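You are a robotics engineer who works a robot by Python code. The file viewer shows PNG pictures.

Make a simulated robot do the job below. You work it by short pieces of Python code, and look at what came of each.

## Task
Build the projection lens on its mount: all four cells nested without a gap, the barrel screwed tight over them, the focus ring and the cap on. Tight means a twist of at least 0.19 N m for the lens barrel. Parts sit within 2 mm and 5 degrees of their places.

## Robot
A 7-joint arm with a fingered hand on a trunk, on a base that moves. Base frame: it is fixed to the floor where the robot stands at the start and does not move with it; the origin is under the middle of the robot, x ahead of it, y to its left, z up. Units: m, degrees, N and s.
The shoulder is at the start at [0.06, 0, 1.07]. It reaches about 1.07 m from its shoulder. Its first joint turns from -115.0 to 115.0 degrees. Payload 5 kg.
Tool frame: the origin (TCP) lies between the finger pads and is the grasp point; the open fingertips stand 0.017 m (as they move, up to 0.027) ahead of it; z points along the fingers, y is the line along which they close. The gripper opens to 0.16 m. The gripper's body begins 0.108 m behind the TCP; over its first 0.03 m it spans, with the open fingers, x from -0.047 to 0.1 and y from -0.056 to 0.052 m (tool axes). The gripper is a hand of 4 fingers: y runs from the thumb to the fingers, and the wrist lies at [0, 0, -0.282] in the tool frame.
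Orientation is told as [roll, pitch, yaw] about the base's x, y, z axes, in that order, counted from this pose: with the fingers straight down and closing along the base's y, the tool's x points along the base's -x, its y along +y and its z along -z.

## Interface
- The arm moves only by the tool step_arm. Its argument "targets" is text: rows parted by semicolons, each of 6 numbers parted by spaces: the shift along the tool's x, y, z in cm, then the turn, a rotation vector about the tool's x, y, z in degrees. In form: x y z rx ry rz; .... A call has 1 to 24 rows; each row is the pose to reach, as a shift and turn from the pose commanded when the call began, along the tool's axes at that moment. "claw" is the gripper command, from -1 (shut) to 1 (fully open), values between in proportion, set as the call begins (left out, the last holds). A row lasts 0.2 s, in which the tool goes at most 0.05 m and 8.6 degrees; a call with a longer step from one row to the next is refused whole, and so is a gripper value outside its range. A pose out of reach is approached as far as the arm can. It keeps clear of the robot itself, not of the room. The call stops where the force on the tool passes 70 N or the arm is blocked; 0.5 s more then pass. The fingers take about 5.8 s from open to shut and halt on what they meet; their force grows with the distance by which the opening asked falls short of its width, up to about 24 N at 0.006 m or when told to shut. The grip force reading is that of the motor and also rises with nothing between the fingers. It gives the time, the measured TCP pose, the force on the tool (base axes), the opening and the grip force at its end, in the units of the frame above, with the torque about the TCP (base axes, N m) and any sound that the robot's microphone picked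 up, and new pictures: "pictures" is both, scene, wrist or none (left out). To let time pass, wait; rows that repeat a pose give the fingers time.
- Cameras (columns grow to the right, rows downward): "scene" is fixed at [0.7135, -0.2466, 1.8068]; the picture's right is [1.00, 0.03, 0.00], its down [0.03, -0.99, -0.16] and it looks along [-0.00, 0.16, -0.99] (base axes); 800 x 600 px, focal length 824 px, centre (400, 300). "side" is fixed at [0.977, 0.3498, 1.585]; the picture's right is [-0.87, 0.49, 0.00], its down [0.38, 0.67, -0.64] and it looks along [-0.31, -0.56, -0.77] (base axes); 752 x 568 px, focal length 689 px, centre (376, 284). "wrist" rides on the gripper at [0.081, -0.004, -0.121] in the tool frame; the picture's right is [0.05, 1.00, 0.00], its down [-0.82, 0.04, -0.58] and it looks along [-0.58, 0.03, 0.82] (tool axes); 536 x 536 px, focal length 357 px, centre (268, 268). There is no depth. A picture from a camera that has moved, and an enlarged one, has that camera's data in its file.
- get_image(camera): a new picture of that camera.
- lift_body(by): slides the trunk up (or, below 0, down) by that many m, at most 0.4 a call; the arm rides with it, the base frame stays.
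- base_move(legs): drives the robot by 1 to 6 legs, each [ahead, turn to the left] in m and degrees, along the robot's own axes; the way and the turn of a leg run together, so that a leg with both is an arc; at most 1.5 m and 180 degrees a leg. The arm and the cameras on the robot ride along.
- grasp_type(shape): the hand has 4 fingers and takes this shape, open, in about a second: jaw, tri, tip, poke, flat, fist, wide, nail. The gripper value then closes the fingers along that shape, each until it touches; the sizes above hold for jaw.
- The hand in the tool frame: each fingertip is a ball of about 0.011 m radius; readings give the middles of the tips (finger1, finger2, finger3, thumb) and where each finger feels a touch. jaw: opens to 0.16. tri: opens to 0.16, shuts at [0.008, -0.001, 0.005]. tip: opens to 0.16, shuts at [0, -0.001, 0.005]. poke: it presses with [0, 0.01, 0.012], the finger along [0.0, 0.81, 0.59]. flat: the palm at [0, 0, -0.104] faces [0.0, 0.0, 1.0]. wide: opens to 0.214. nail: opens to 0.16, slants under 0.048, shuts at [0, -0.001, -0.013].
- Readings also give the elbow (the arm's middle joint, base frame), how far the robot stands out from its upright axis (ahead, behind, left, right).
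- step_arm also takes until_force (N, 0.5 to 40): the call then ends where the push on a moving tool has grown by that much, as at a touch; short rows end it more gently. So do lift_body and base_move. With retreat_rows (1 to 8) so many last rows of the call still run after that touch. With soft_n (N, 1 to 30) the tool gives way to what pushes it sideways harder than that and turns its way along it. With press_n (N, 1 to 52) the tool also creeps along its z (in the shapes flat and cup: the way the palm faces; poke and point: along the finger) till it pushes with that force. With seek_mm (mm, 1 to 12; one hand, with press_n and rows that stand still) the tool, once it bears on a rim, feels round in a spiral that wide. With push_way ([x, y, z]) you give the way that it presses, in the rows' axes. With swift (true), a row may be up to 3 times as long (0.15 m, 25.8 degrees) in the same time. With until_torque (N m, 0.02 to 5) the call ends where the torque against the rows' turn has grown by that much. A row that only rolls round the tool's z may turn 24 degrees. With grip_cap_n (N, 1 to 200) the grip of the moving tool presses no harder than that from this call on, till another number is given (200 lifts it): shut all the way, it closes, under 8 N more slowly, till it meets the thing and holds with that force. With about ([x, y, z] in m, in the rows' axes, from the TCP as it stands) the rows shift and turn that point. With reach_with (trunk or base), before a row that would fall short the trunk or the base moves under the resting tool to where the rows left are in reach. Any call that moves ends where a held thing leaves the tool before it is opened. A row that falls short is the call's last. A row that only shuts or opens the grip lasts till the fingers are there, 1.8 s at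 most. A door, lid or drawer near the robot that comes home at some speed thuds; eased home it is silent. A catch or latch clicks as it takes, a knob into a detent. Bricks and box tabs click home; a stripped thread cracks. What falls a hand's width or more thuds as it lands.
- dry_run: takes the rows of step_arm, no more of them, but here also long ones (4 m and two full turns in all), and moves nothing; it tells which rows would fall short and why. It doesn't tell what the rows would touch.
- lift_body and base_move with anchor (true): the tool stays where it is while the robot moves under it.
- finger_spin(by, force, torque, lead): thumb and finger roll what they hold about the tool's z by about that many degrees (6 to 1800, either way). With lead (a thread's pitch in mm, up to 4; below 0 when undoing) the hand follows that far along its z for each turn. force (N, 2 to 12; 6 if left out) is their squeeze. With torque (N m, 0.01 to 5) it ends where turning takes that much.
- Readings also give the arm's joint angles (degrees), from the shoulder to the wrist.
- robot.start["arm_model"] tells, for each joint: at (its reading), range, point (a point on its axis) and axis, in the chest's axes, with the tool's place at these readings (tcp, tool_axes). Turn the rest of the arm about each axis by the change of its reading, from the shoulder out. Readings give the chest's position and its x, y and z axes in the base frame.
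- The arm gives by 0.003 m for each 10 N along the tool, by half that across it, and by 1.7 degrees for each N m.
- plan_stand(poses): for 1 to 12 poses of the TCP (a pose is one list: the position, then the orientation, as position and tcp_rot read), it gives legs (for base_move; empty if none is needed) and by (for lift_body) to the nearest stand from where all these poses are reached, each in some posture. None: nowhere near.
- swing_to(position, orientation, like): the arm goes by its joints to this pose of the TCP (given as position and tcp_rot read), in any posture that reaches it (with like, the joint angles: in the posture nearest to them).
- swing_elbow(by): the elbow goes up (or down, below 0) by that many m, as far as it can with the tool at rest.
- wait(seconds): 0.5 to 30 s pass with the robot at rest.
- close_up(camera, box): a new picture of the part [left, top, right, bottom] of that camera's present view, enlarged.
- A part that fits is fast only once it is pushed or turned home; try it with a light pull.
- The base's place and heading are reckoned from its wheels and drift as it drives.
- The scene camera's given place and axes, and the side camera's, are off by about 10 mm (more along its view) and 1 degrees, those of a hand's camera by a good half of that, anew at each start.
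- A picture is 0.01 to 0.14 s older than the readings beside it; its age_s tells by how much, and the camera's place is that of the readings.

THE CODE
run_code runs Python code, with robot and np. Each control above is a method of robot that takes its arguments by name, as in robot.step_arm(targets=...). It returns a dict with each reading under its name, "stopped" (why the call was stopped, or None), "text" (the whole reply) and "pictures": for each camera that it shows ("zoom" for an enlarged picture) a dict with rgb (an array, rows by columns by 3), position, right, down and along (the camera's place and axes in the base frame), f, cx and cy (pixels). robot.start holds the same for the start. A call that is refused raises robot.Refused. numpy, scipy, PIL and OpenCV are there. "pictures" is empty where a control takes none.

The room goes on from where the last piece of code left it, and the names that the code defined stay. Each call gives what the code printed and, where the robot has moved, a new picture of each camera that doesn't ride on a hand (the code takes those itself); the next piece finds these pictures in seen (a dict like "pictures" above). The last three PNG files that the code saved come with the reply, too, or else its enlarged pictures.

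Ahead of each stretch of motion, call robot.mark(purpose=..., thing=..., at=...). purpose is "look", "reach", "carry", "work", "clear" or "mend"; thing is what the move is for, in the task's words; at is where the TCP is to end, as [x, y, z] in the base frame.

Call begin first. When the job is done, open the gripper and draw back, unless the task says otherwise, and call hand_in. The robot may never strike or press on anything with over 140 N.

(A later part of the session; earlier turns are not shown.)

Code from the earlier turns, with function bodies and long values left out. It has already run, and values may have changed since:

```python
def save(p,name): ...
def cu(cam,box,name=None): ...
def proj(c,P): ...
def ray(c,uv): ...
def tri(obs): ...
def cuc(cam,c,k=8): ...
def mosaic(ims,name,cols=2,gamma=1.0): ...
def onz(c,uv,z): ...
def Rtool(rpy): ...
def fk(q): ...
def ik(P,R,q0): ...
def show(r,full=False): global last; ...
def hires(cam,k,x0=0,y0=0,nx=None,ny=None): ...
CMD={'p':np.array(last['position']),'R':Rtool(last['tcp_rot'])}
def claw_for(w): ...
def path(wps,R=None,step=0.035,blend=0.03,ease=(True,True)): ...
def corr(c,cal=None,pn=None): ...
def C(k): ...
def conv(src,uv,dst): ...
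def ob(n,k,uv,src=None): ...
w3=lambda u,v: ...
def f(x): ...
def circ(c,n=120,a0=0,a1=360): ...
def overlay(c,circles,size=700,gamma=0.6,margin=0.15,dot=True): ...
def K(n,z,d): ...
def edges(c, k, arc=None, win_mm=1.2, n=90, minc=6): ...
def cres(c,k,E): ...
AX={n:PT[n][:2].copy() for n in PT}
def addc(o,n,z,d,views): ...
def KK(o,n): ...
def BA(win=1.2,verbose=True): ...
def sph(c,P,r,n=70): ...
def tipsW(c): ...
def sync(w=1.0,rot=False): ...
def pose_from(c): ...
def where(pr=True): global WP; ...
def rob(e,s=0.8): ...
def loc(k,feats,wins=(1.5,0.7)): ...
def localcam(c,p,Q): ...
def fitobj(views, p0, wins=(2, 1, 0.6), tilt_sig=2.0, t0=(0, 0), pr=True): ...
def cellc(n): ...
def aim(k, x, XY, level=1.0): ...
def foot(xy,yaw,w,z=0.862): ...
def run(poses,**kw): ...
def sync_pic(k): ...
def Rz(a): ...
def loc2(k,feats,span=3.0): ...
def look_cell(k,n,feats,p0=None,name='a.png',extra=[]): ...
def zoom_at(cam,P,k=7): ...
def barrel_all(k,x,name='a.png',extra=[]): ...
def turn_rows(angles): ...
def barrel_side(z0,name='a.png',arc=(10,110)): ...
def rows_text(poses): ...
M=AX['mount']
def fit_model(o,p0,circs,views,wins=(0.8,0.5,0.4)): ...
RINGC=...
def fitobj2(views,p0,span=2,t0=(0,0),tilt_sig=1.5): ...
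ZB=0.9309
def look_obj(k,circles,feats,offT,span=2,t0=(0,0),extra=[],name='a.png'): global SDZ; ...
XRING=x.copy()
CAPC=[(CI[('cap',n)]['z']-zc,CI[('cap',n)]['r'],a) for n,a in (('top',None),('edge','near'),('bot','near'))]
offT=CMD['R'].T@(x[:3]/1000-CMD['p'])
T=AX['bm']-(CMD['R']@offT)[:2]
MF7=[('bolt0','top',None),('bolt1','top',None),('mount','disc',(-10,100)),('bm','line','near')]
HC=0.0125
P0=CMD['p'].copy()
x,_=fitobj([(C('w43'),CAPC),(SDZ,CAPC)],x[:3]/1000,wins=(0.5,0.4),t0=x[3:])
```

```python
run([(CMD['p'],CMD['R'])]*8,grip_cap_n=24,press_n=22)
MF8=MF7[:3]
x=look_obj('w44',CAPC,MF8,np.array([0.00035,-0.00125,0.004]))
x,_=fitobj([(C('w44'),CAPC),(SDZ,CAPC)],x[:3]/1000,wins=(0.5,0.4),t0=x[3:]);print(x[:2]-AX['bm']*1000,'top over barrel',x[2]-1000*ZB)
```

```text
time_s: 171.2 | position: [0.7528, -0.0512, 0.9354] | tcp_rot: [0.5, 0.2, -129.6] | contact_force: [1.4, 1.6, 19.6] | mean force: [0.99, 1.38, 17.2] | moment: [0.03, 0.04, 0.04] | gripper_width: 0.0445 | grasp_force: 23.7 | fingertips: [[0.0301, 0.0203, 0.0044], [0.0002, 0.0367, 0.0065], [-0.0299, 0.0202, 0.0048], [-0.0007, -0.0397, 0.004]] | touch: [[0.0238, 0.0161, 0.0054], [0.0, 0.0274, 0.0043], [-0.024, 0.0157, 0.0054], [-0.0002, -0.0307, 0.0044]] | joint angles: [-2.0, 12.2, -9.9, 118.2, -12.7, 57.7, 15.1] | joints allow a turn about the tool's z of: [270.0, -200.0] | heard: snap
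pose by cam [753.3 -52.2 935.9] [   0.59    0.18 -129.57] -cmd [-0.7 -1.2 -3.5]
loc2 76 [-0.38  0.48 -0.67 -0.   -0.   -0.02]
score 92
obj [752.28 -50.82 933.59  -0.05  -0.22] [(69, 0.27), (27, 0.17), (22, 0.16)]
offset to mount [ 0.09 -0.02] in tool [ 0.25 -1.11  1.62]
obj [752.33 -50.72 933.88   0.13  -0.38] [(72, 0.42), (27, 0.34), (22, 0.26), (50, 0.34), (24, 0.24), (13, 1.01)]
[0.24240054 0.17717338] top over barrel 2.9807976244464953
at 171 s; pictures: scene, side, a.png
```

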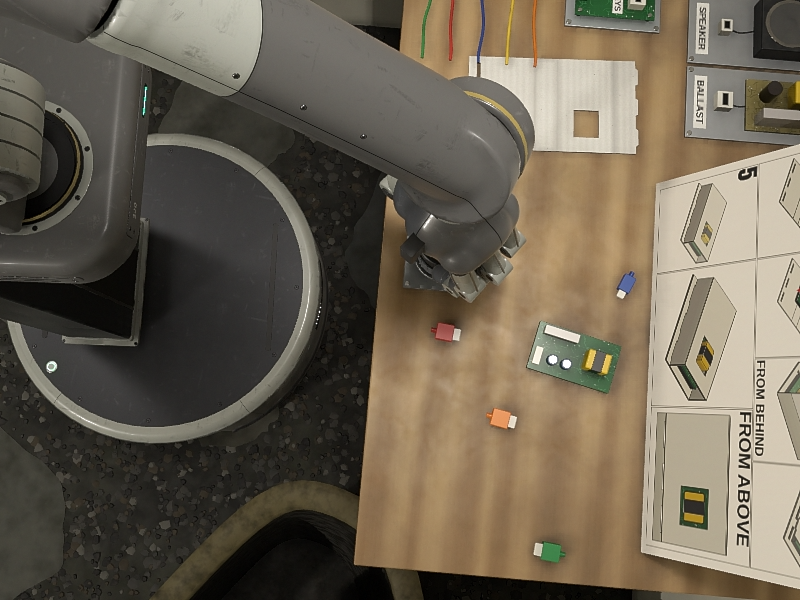

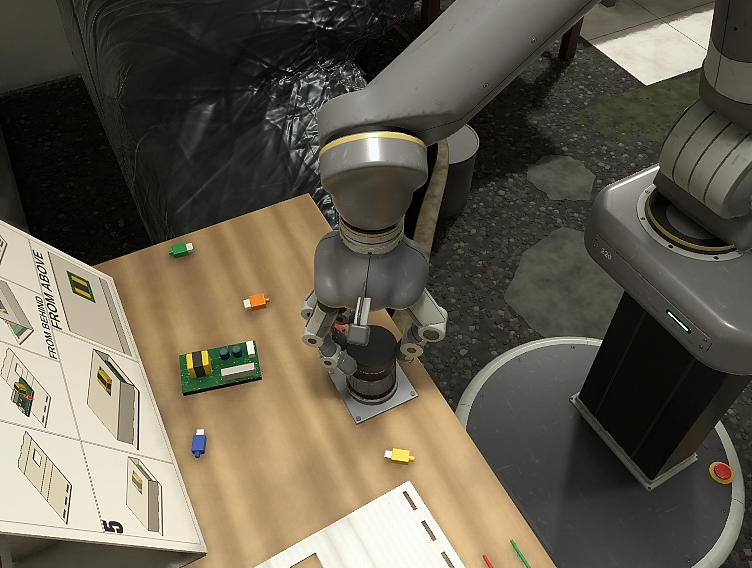

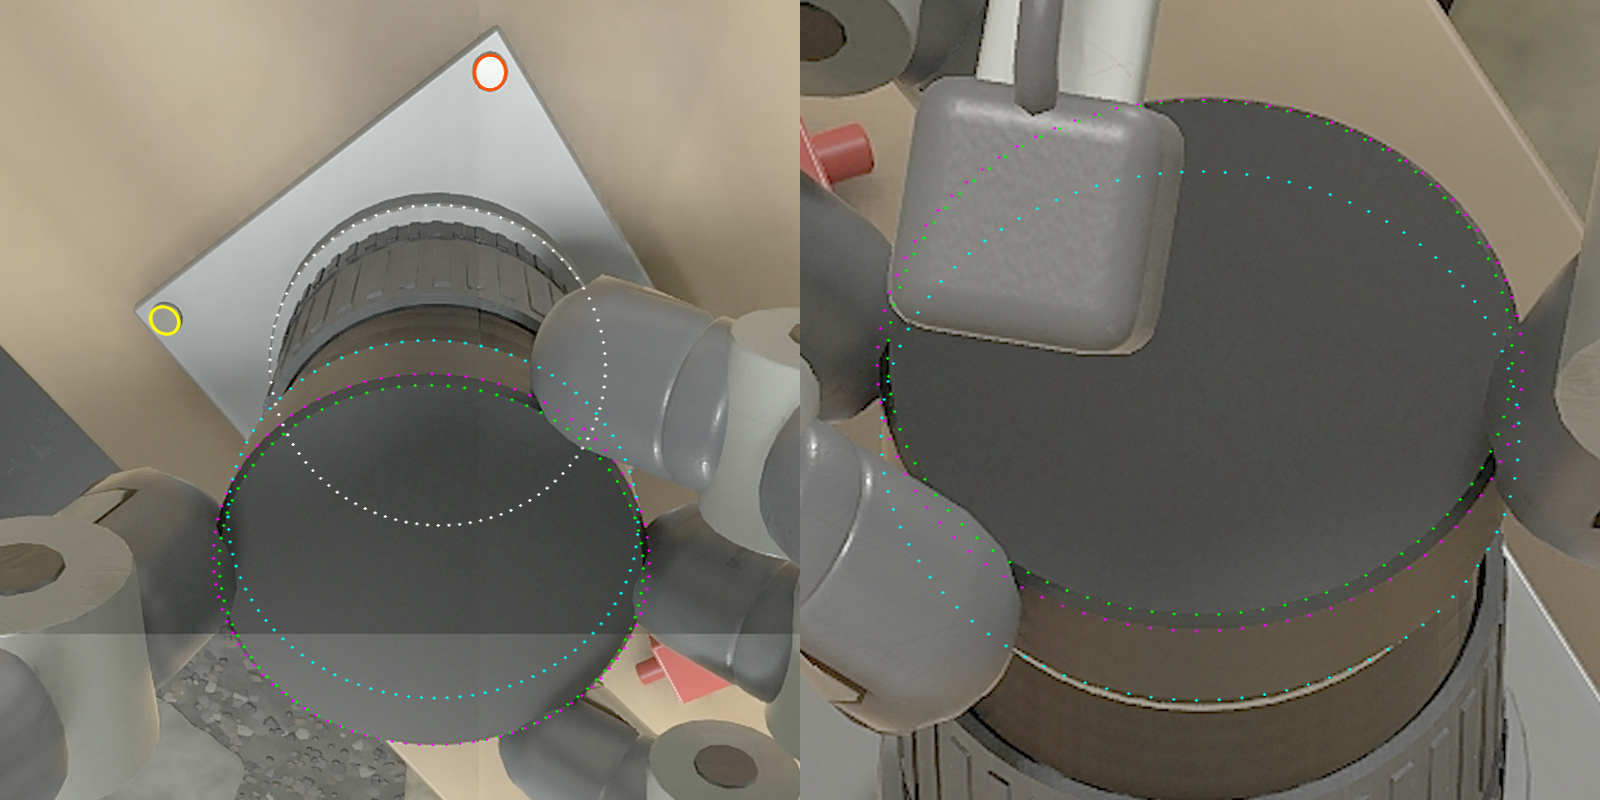

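```python
P0=CMD['p'].copy()
r=run([(P0+[0,0,d/1000],CMD['R']) for d in (1.5,3,4.5)])
F=r['contact_force'][2]
if F>-1.5:
    k=max(2.2,(19.6-F)/4.5);d=min(4.5,(F+2.5)/k);print('k',k,'d',d)
    P0=CMD['p'].copy()
    r=run([(P0+[0,0,s*d/1000],CMD['R']) for s in (0.4,0.75,1,1,1)])
x=look_obj('w45',CAPC,MF8,np.array([0.00035,-0.00125,0.003]))
print('top over barrel',x[2]-1000*ZB)
```

```text
time_s: 172.0 | position: [0.7528, -0.0514, 0.9366] | tcp_rot: [0.4, 0.1, -129.6] | contact_force: [2.1, 0.4, 10.6] | moment: [0.04, -0.05, 0.02] | gripper_width: 0.044 | grasp_force: 23.8 | fingertips: [[0.0301, 0.0203, 0.0044], [0.0002, 0.0367, 0.0065], [-0.0303, 0.0206, 0.0064], [-0.0007, -0.0397, 0.004]] | touch: [[0.0239, 0.0157, 0.0046], [0.0007, 0.0277, 0.0052], [-0.0239, 0.0147, 0.005], [-0.0002, -0.03, 0.0039]] | joint angles: [-2.0, 12.0, -9.9, 118.1, -12.9, 58.0, 15.2] | joints allow a turn about the tool's z of: [270.0, -200.0]
pose by cam [753.8 -51.2 937.6] [   0.48    0.24 -129.58] -cmd [-0.2 -0.2 -6.3]
k 2.2 d 4.5
time_s: 173.1 | position: [0.7523, -0.0509, 0.9375] | tcp_rot: [0.4, 0.0, -129.7] | contact_force: [1.1, 2.8, 3.3] | mean force: [0.87, 1.71, 3.46] | moment: [-0.02, -0.05, 0.01] | gripper_width: 0.0439 | grasp_force: 24.3 | fingertips: [[0.0296, 0.0213, 0.0058], [0.0002, 0.0367, 0.0065], [-0.0303, 0.0206, 0.0064], [-0.0007, -0.0397, 0.004]] | touch: [[0.0243, 0.0168, 0.0057], [-0.0001, 0.0281, 0.0057], [-0.0234, 0.016, 0.0057], [-0.0003, -0.0296, 0.004]] | joint angles: [-2.1, 12.0, -9.9, 118.0, -13.1, 58.3, 15.2] | joints allow a turn about the tool's z of: [270.0, -190.0]
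pose by cam [754.2 -51.9 936.8] [   0.45    0.07 -129.56] -cmd [  0.3  -0.9 -11.6]
loc2 81 [-1.57  0.23 -0.01 -0.    0.01 -0.02]
score 94
obj [752.24 -50.92 933.67   0.12  -0.38] [(67, 0.16), (25, 0.13), (21, 0.21)]
offset to mount [ 0.05 -0.12] in tool [ 0.28 -0.84  3.15]
top over barrel 2.772591593668494
at 173 s; pictures: scene, side, a.png
```

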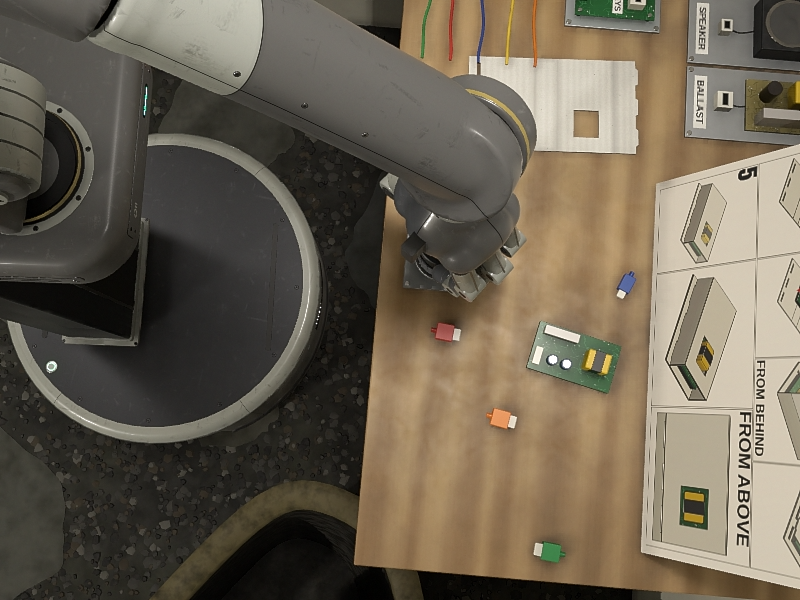

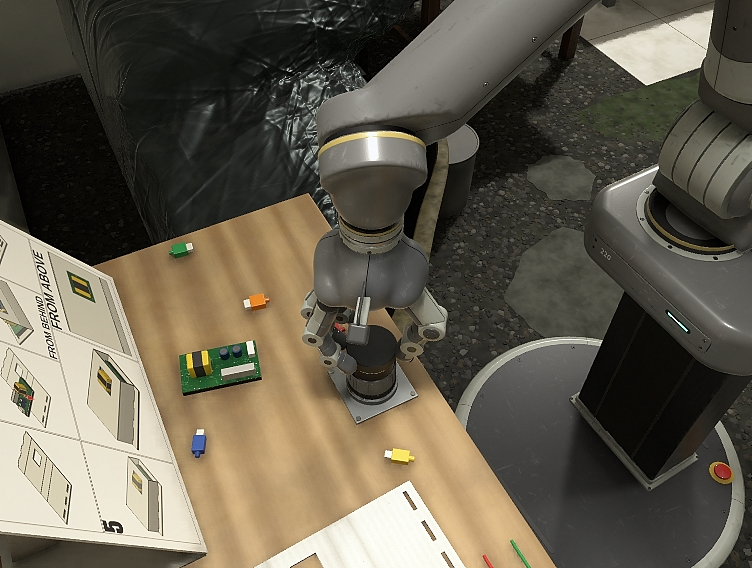

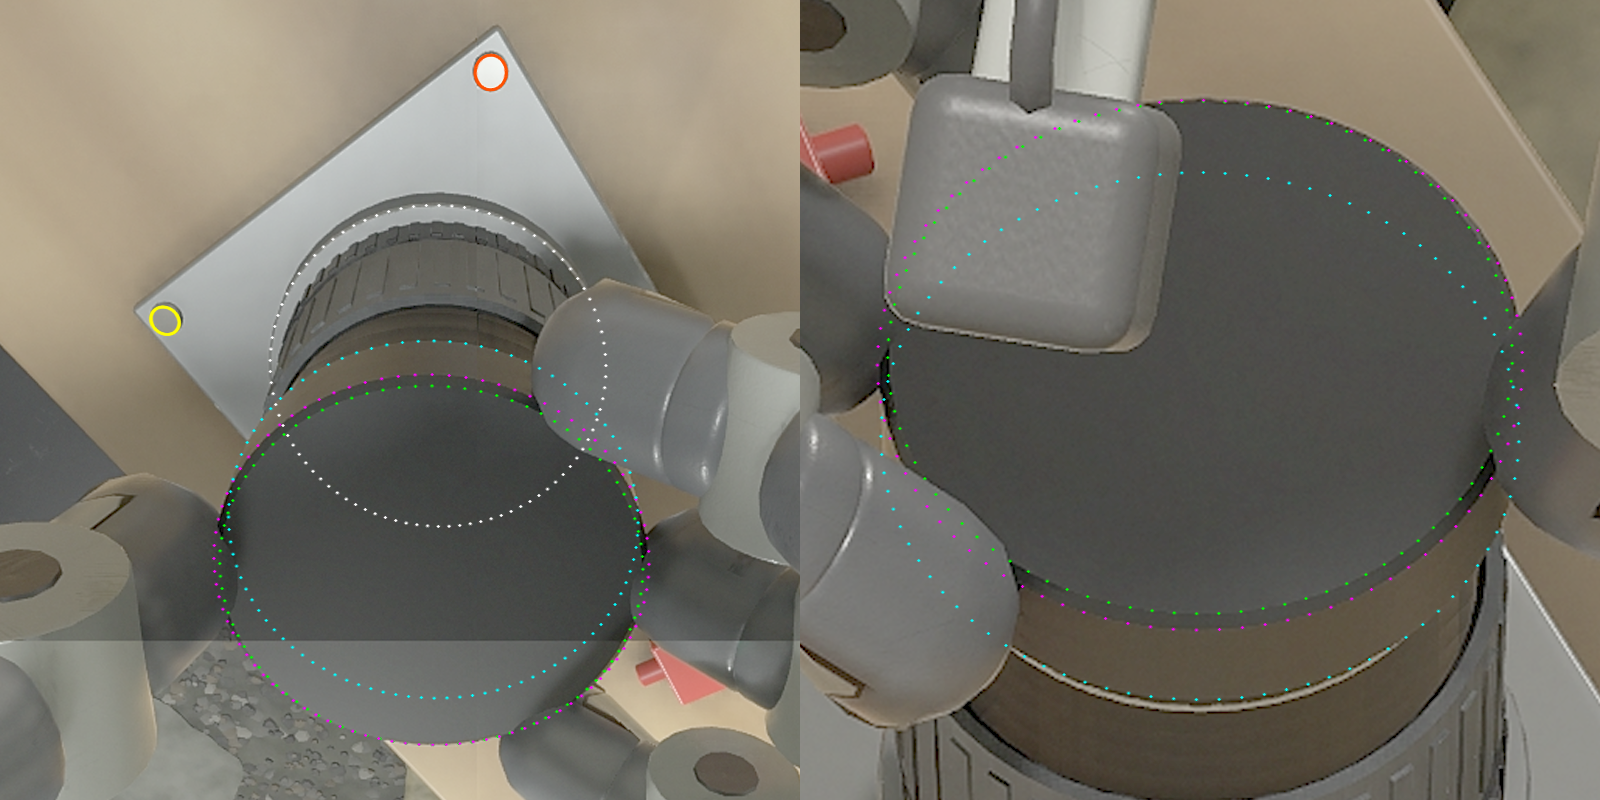

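```python
P0=CMD['p'].copy()
r=run([(P0+[0,0,d/1000],CMD['R']) for d in (1.4,2.6,3.6,3.6,3.6,3.6)])
x=look_obj('w46',CAPC,MF8,np.array([0.0003,-0.001,0.004]))
print('top over barrel',x[2]-1000*ZB)
```

```text
time_s: 174.4 | position: [0.7523, -0.0525, 0.9388] | tcp_rot: [0.3, -0.1, -129.7] | contact_force: [0.5, 3.2, -3.3] | mean force: [1.39, 2.36, -4.18] | moment: [-0.05, -0.09, 0.03] | gripper_width: 0.0435 | grasp_force: 23.6 | fingertips: [[0.0296, 0.0213, 0.0058], [0.0001, 0.0369, 0.0051], [-0.0302, 0.021, 0.0066], [0.0002, -0.0382, 0.0047]] | touch: [[0.0241, 0.0161, 0.0055], [0.0011, 0.0278, 0.0062], [-0.0229, 0.016, 0.0065], [-0.0003, -0.0301, 0.0041]] | joint angles: [-2.1, 11.9, -9.9, 118.0, -13.3, 58.5, 15.2] | joints allow a turn about the tool's z of: [270.0, -190.0]
pose by cam [753.8 -51.  938.4] [   0.36   -0.09 -129.65] -cmd [ -0.2  -0.  -13.7]
loc2 79 [-1.23 -0.41 -0.65 -0.01  0.01  0.01]
score 89
obj [752.31 -50.84 933.83   0.15  -0.12] [(65, 0.37), (26, 0.15), (22, 0.28)]
offset to mount [ 0.12 -0.03] in tool [ 0.32 -0.62  3.87]
top over barrel 2.931214371034798
at 174 s; pictures: scene, side, a.png
```

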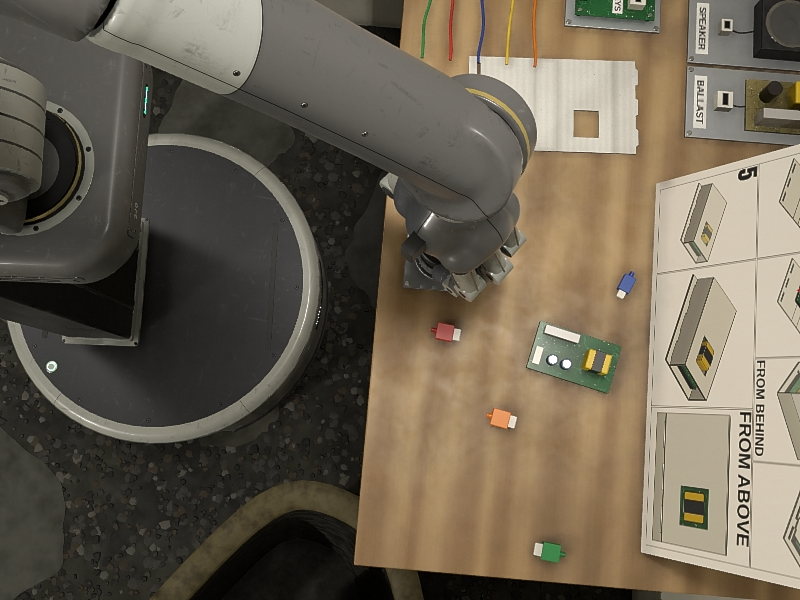

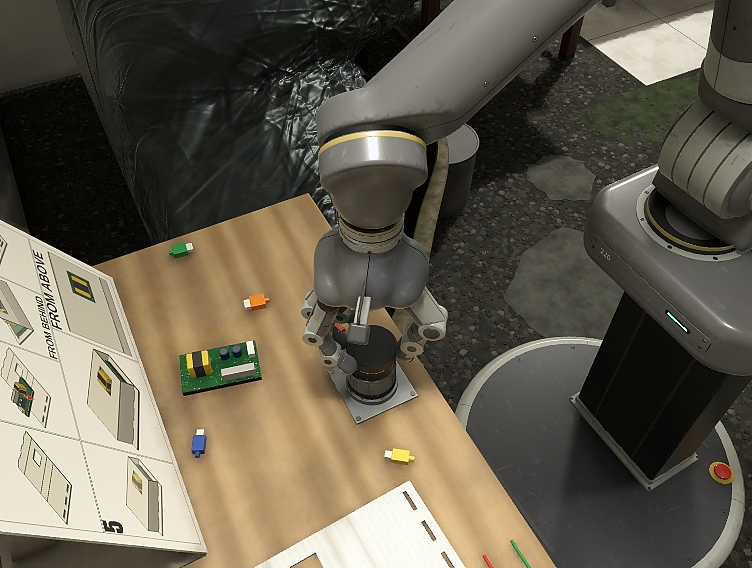

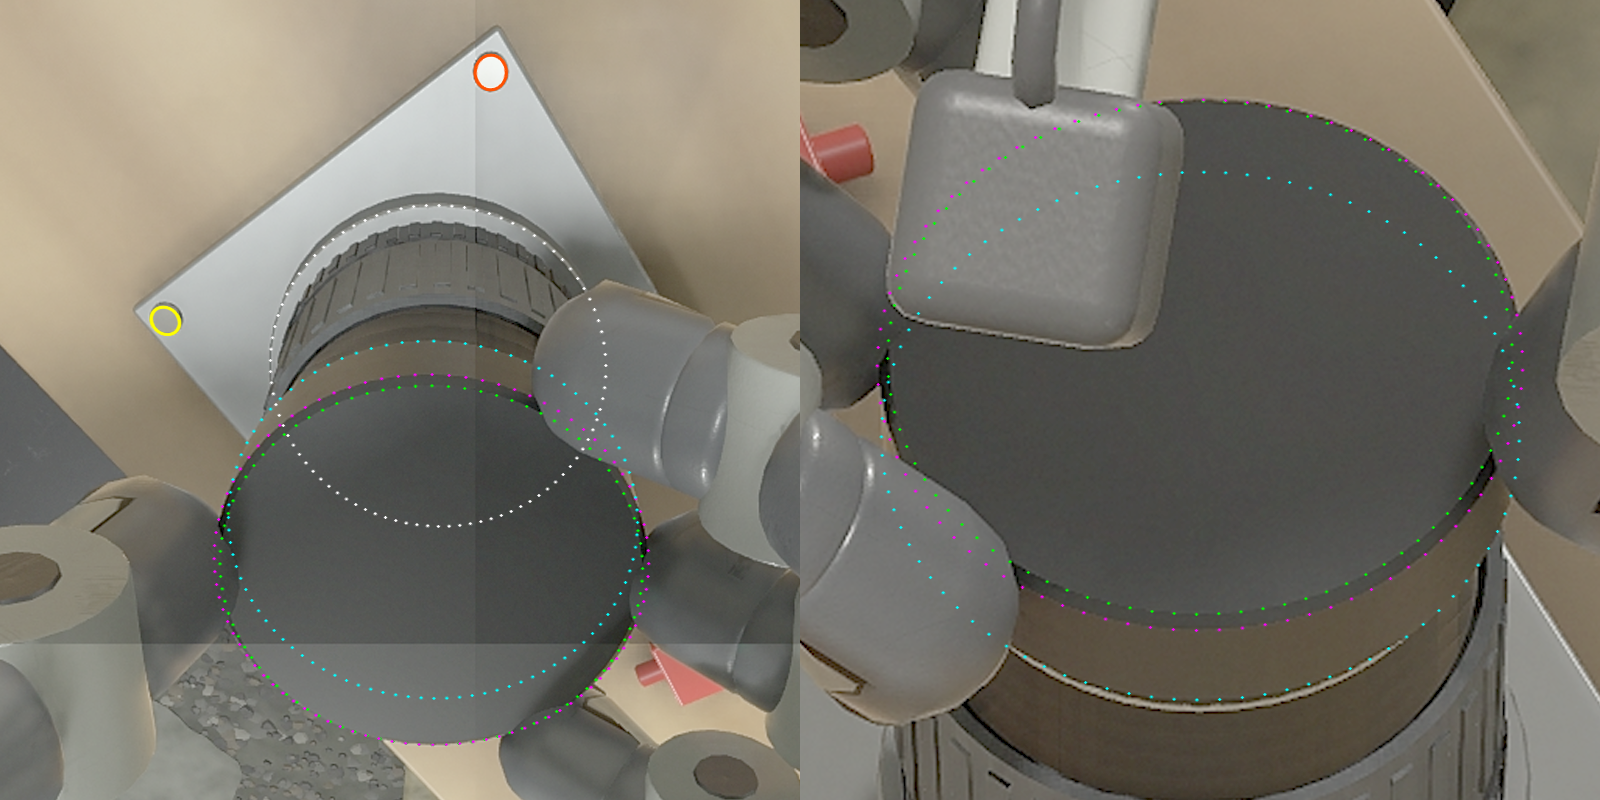

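```python
robot.mark(purpose='clear',thing='lens cap',at=[0.72,-0.2,1.06])
run([(CMD['p'],CMD['R'])],claw=claw_for(0.075))
CMD['p'],CMD['R']=where(False)
run(path([[*CMD['p'][:2],1.0],[0.72,-0.2,1.06]],None,step=0.035,blend=0.03),claw=claw_for(0.12))
a=zoom_at('side',np.r_[M,0.895],6);b=zoom_at('scene',np.r_[M,0.895],7)
xc,cv=fitobj([(a,CAPC),(b,CAPC[:1])],np.r_[M,0.9337],wins=(0.6,0.4));print('cap',xc[:2]-M*1000,xc[2]-ZB*1000)
xg,cv2_=fitobj([(a,[(RINGC[0][0],RINGC[0][1],'near'),(RINGC[1][0],RINGC[1][1],'near'),RINGC[3]]),(b,[(RINGC[0][0],RINGC[0][1],'near'),(RINGC[1][0],RINGC[1][1],'near')])],XRING[:3]/1000,wins=(0.6,0.4));print('ring',xg[:2]-M*1000,xg[2]-28)
mosaic([a,b],'a.png',2,0.6)
```

```text
time_s: 176.2 | position: [0.7524, -0.0525, 0.9387] | tcp_rot: [0.3, -0.1, -129.8] | contact_force: [0.2, -0.3, 0.0] | mean force: [0.36, 0.24, -0.08] | moment: [-0.03, -0.03, 0.02] | gripper_width: 0.0758 | grasp_force: 0.1 | fingertips: [[0.0299, 0.048, 0.0072], [0.0, 0.0487, 0.006], [-0.0299, 0.0469, 0.0063], [-0.0004, -0.0512, 0.0043]] | joint angles: [-2.2, 11.9, -9.9, 118.0, -13.3, 58.5, 15.3] | joints allow a turn about the tool's z of: [270.0, -190.0]
pose by cam [753.8 -51.  938.3] [   0.33   -0.09 -129.76] -cmd [ -0.2   0.  -13.8]
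time_s: 178.4 | position: [0.7165, -0.2037, 1.061] | tcp_rot: [0.3, 0.0, -129.8] | contact_force: [-0.4, 0.1, 0.4] | moment: [0.03, 0.0, -0.01] | gripper_width: 0.1189 | grasp_force: 0.0 | fingertips: [[0.0299, 0.0707, 0.0067], [0.0003, 0.0698, 0.0068], [-0.0301, 0.0704, 0.0065], [0.0002, -0.072, 0.0052]] | joint angles: [9.2, 5.6, -18.6, 106.4, -21.0, 80.4, -11.3] | joints allow a turn about the tool's z of: [180.0, -160.0]
pose by cam [ 719.5 -201.8 1061.1] [   0.26    0.07 -129.67] -cmd [-0.5 -1.8  1.1]
obj [752.13 -50.8  934.03  -0.22   0.2 ] [(82, 0.15), (32, 0.13), (18, 0.85), (59, 0.14)]
cap [-0.05377244 -0.00234461] 3.1344123954854695
obj [752.64 -51.21 900.21   0.04  -0.14] [(32, 0.16), (32, 0.22), (30, 0.2), (2, 0.24), (2, 1.61)]
ring [ 0.44821357 -0.40856884] 872.2057809241082
at 178 s; pictures: scene, side, a.png
```

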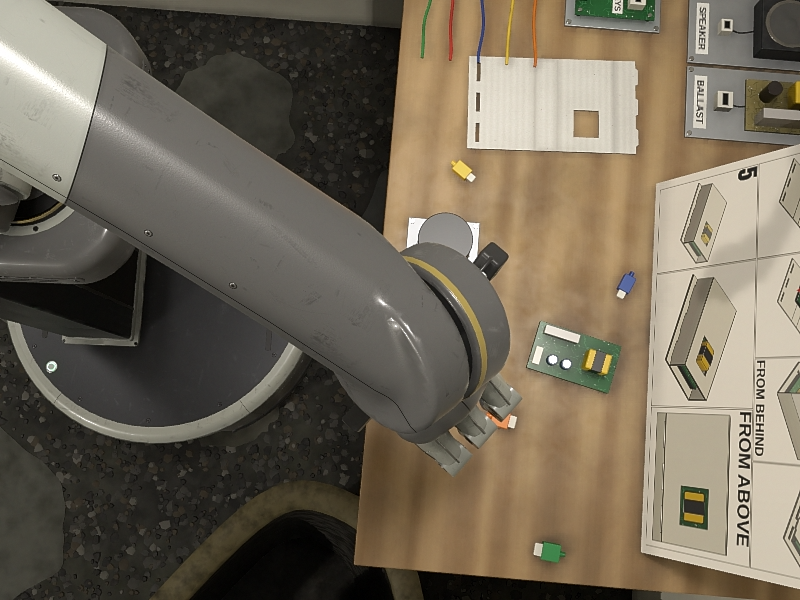

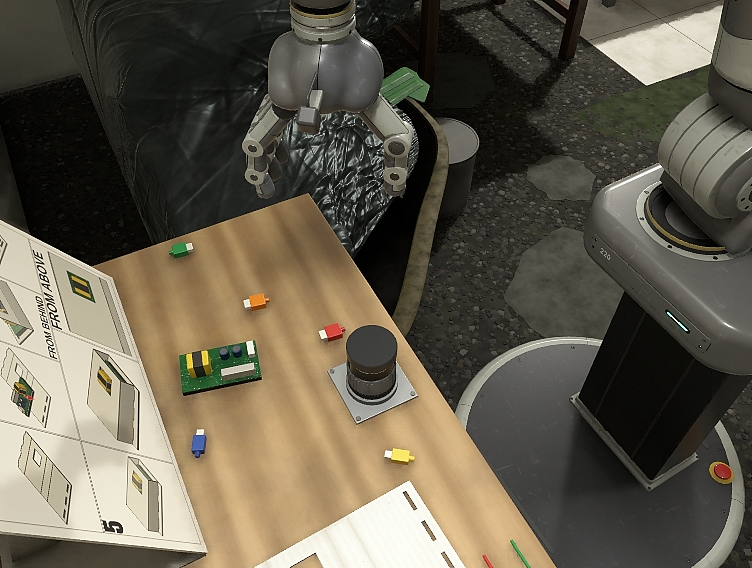

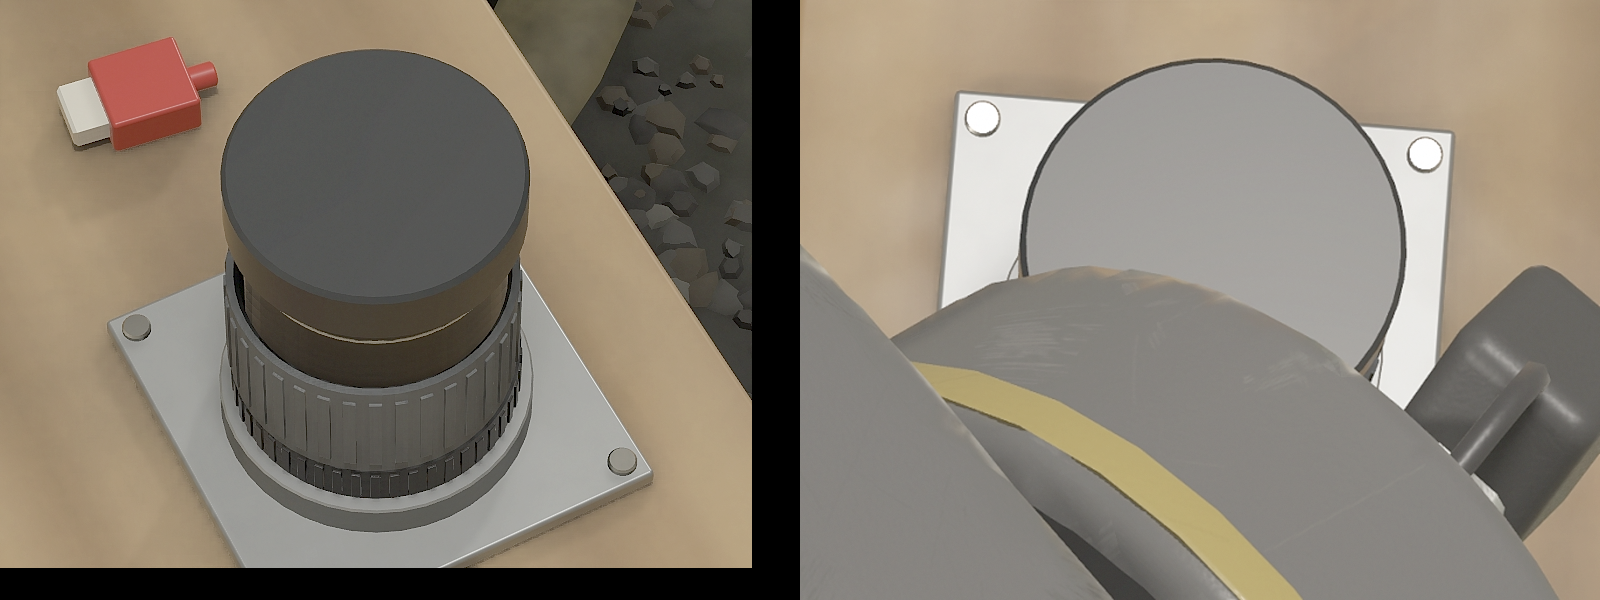

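Request:
hand_in()

```text
Handed in.
```

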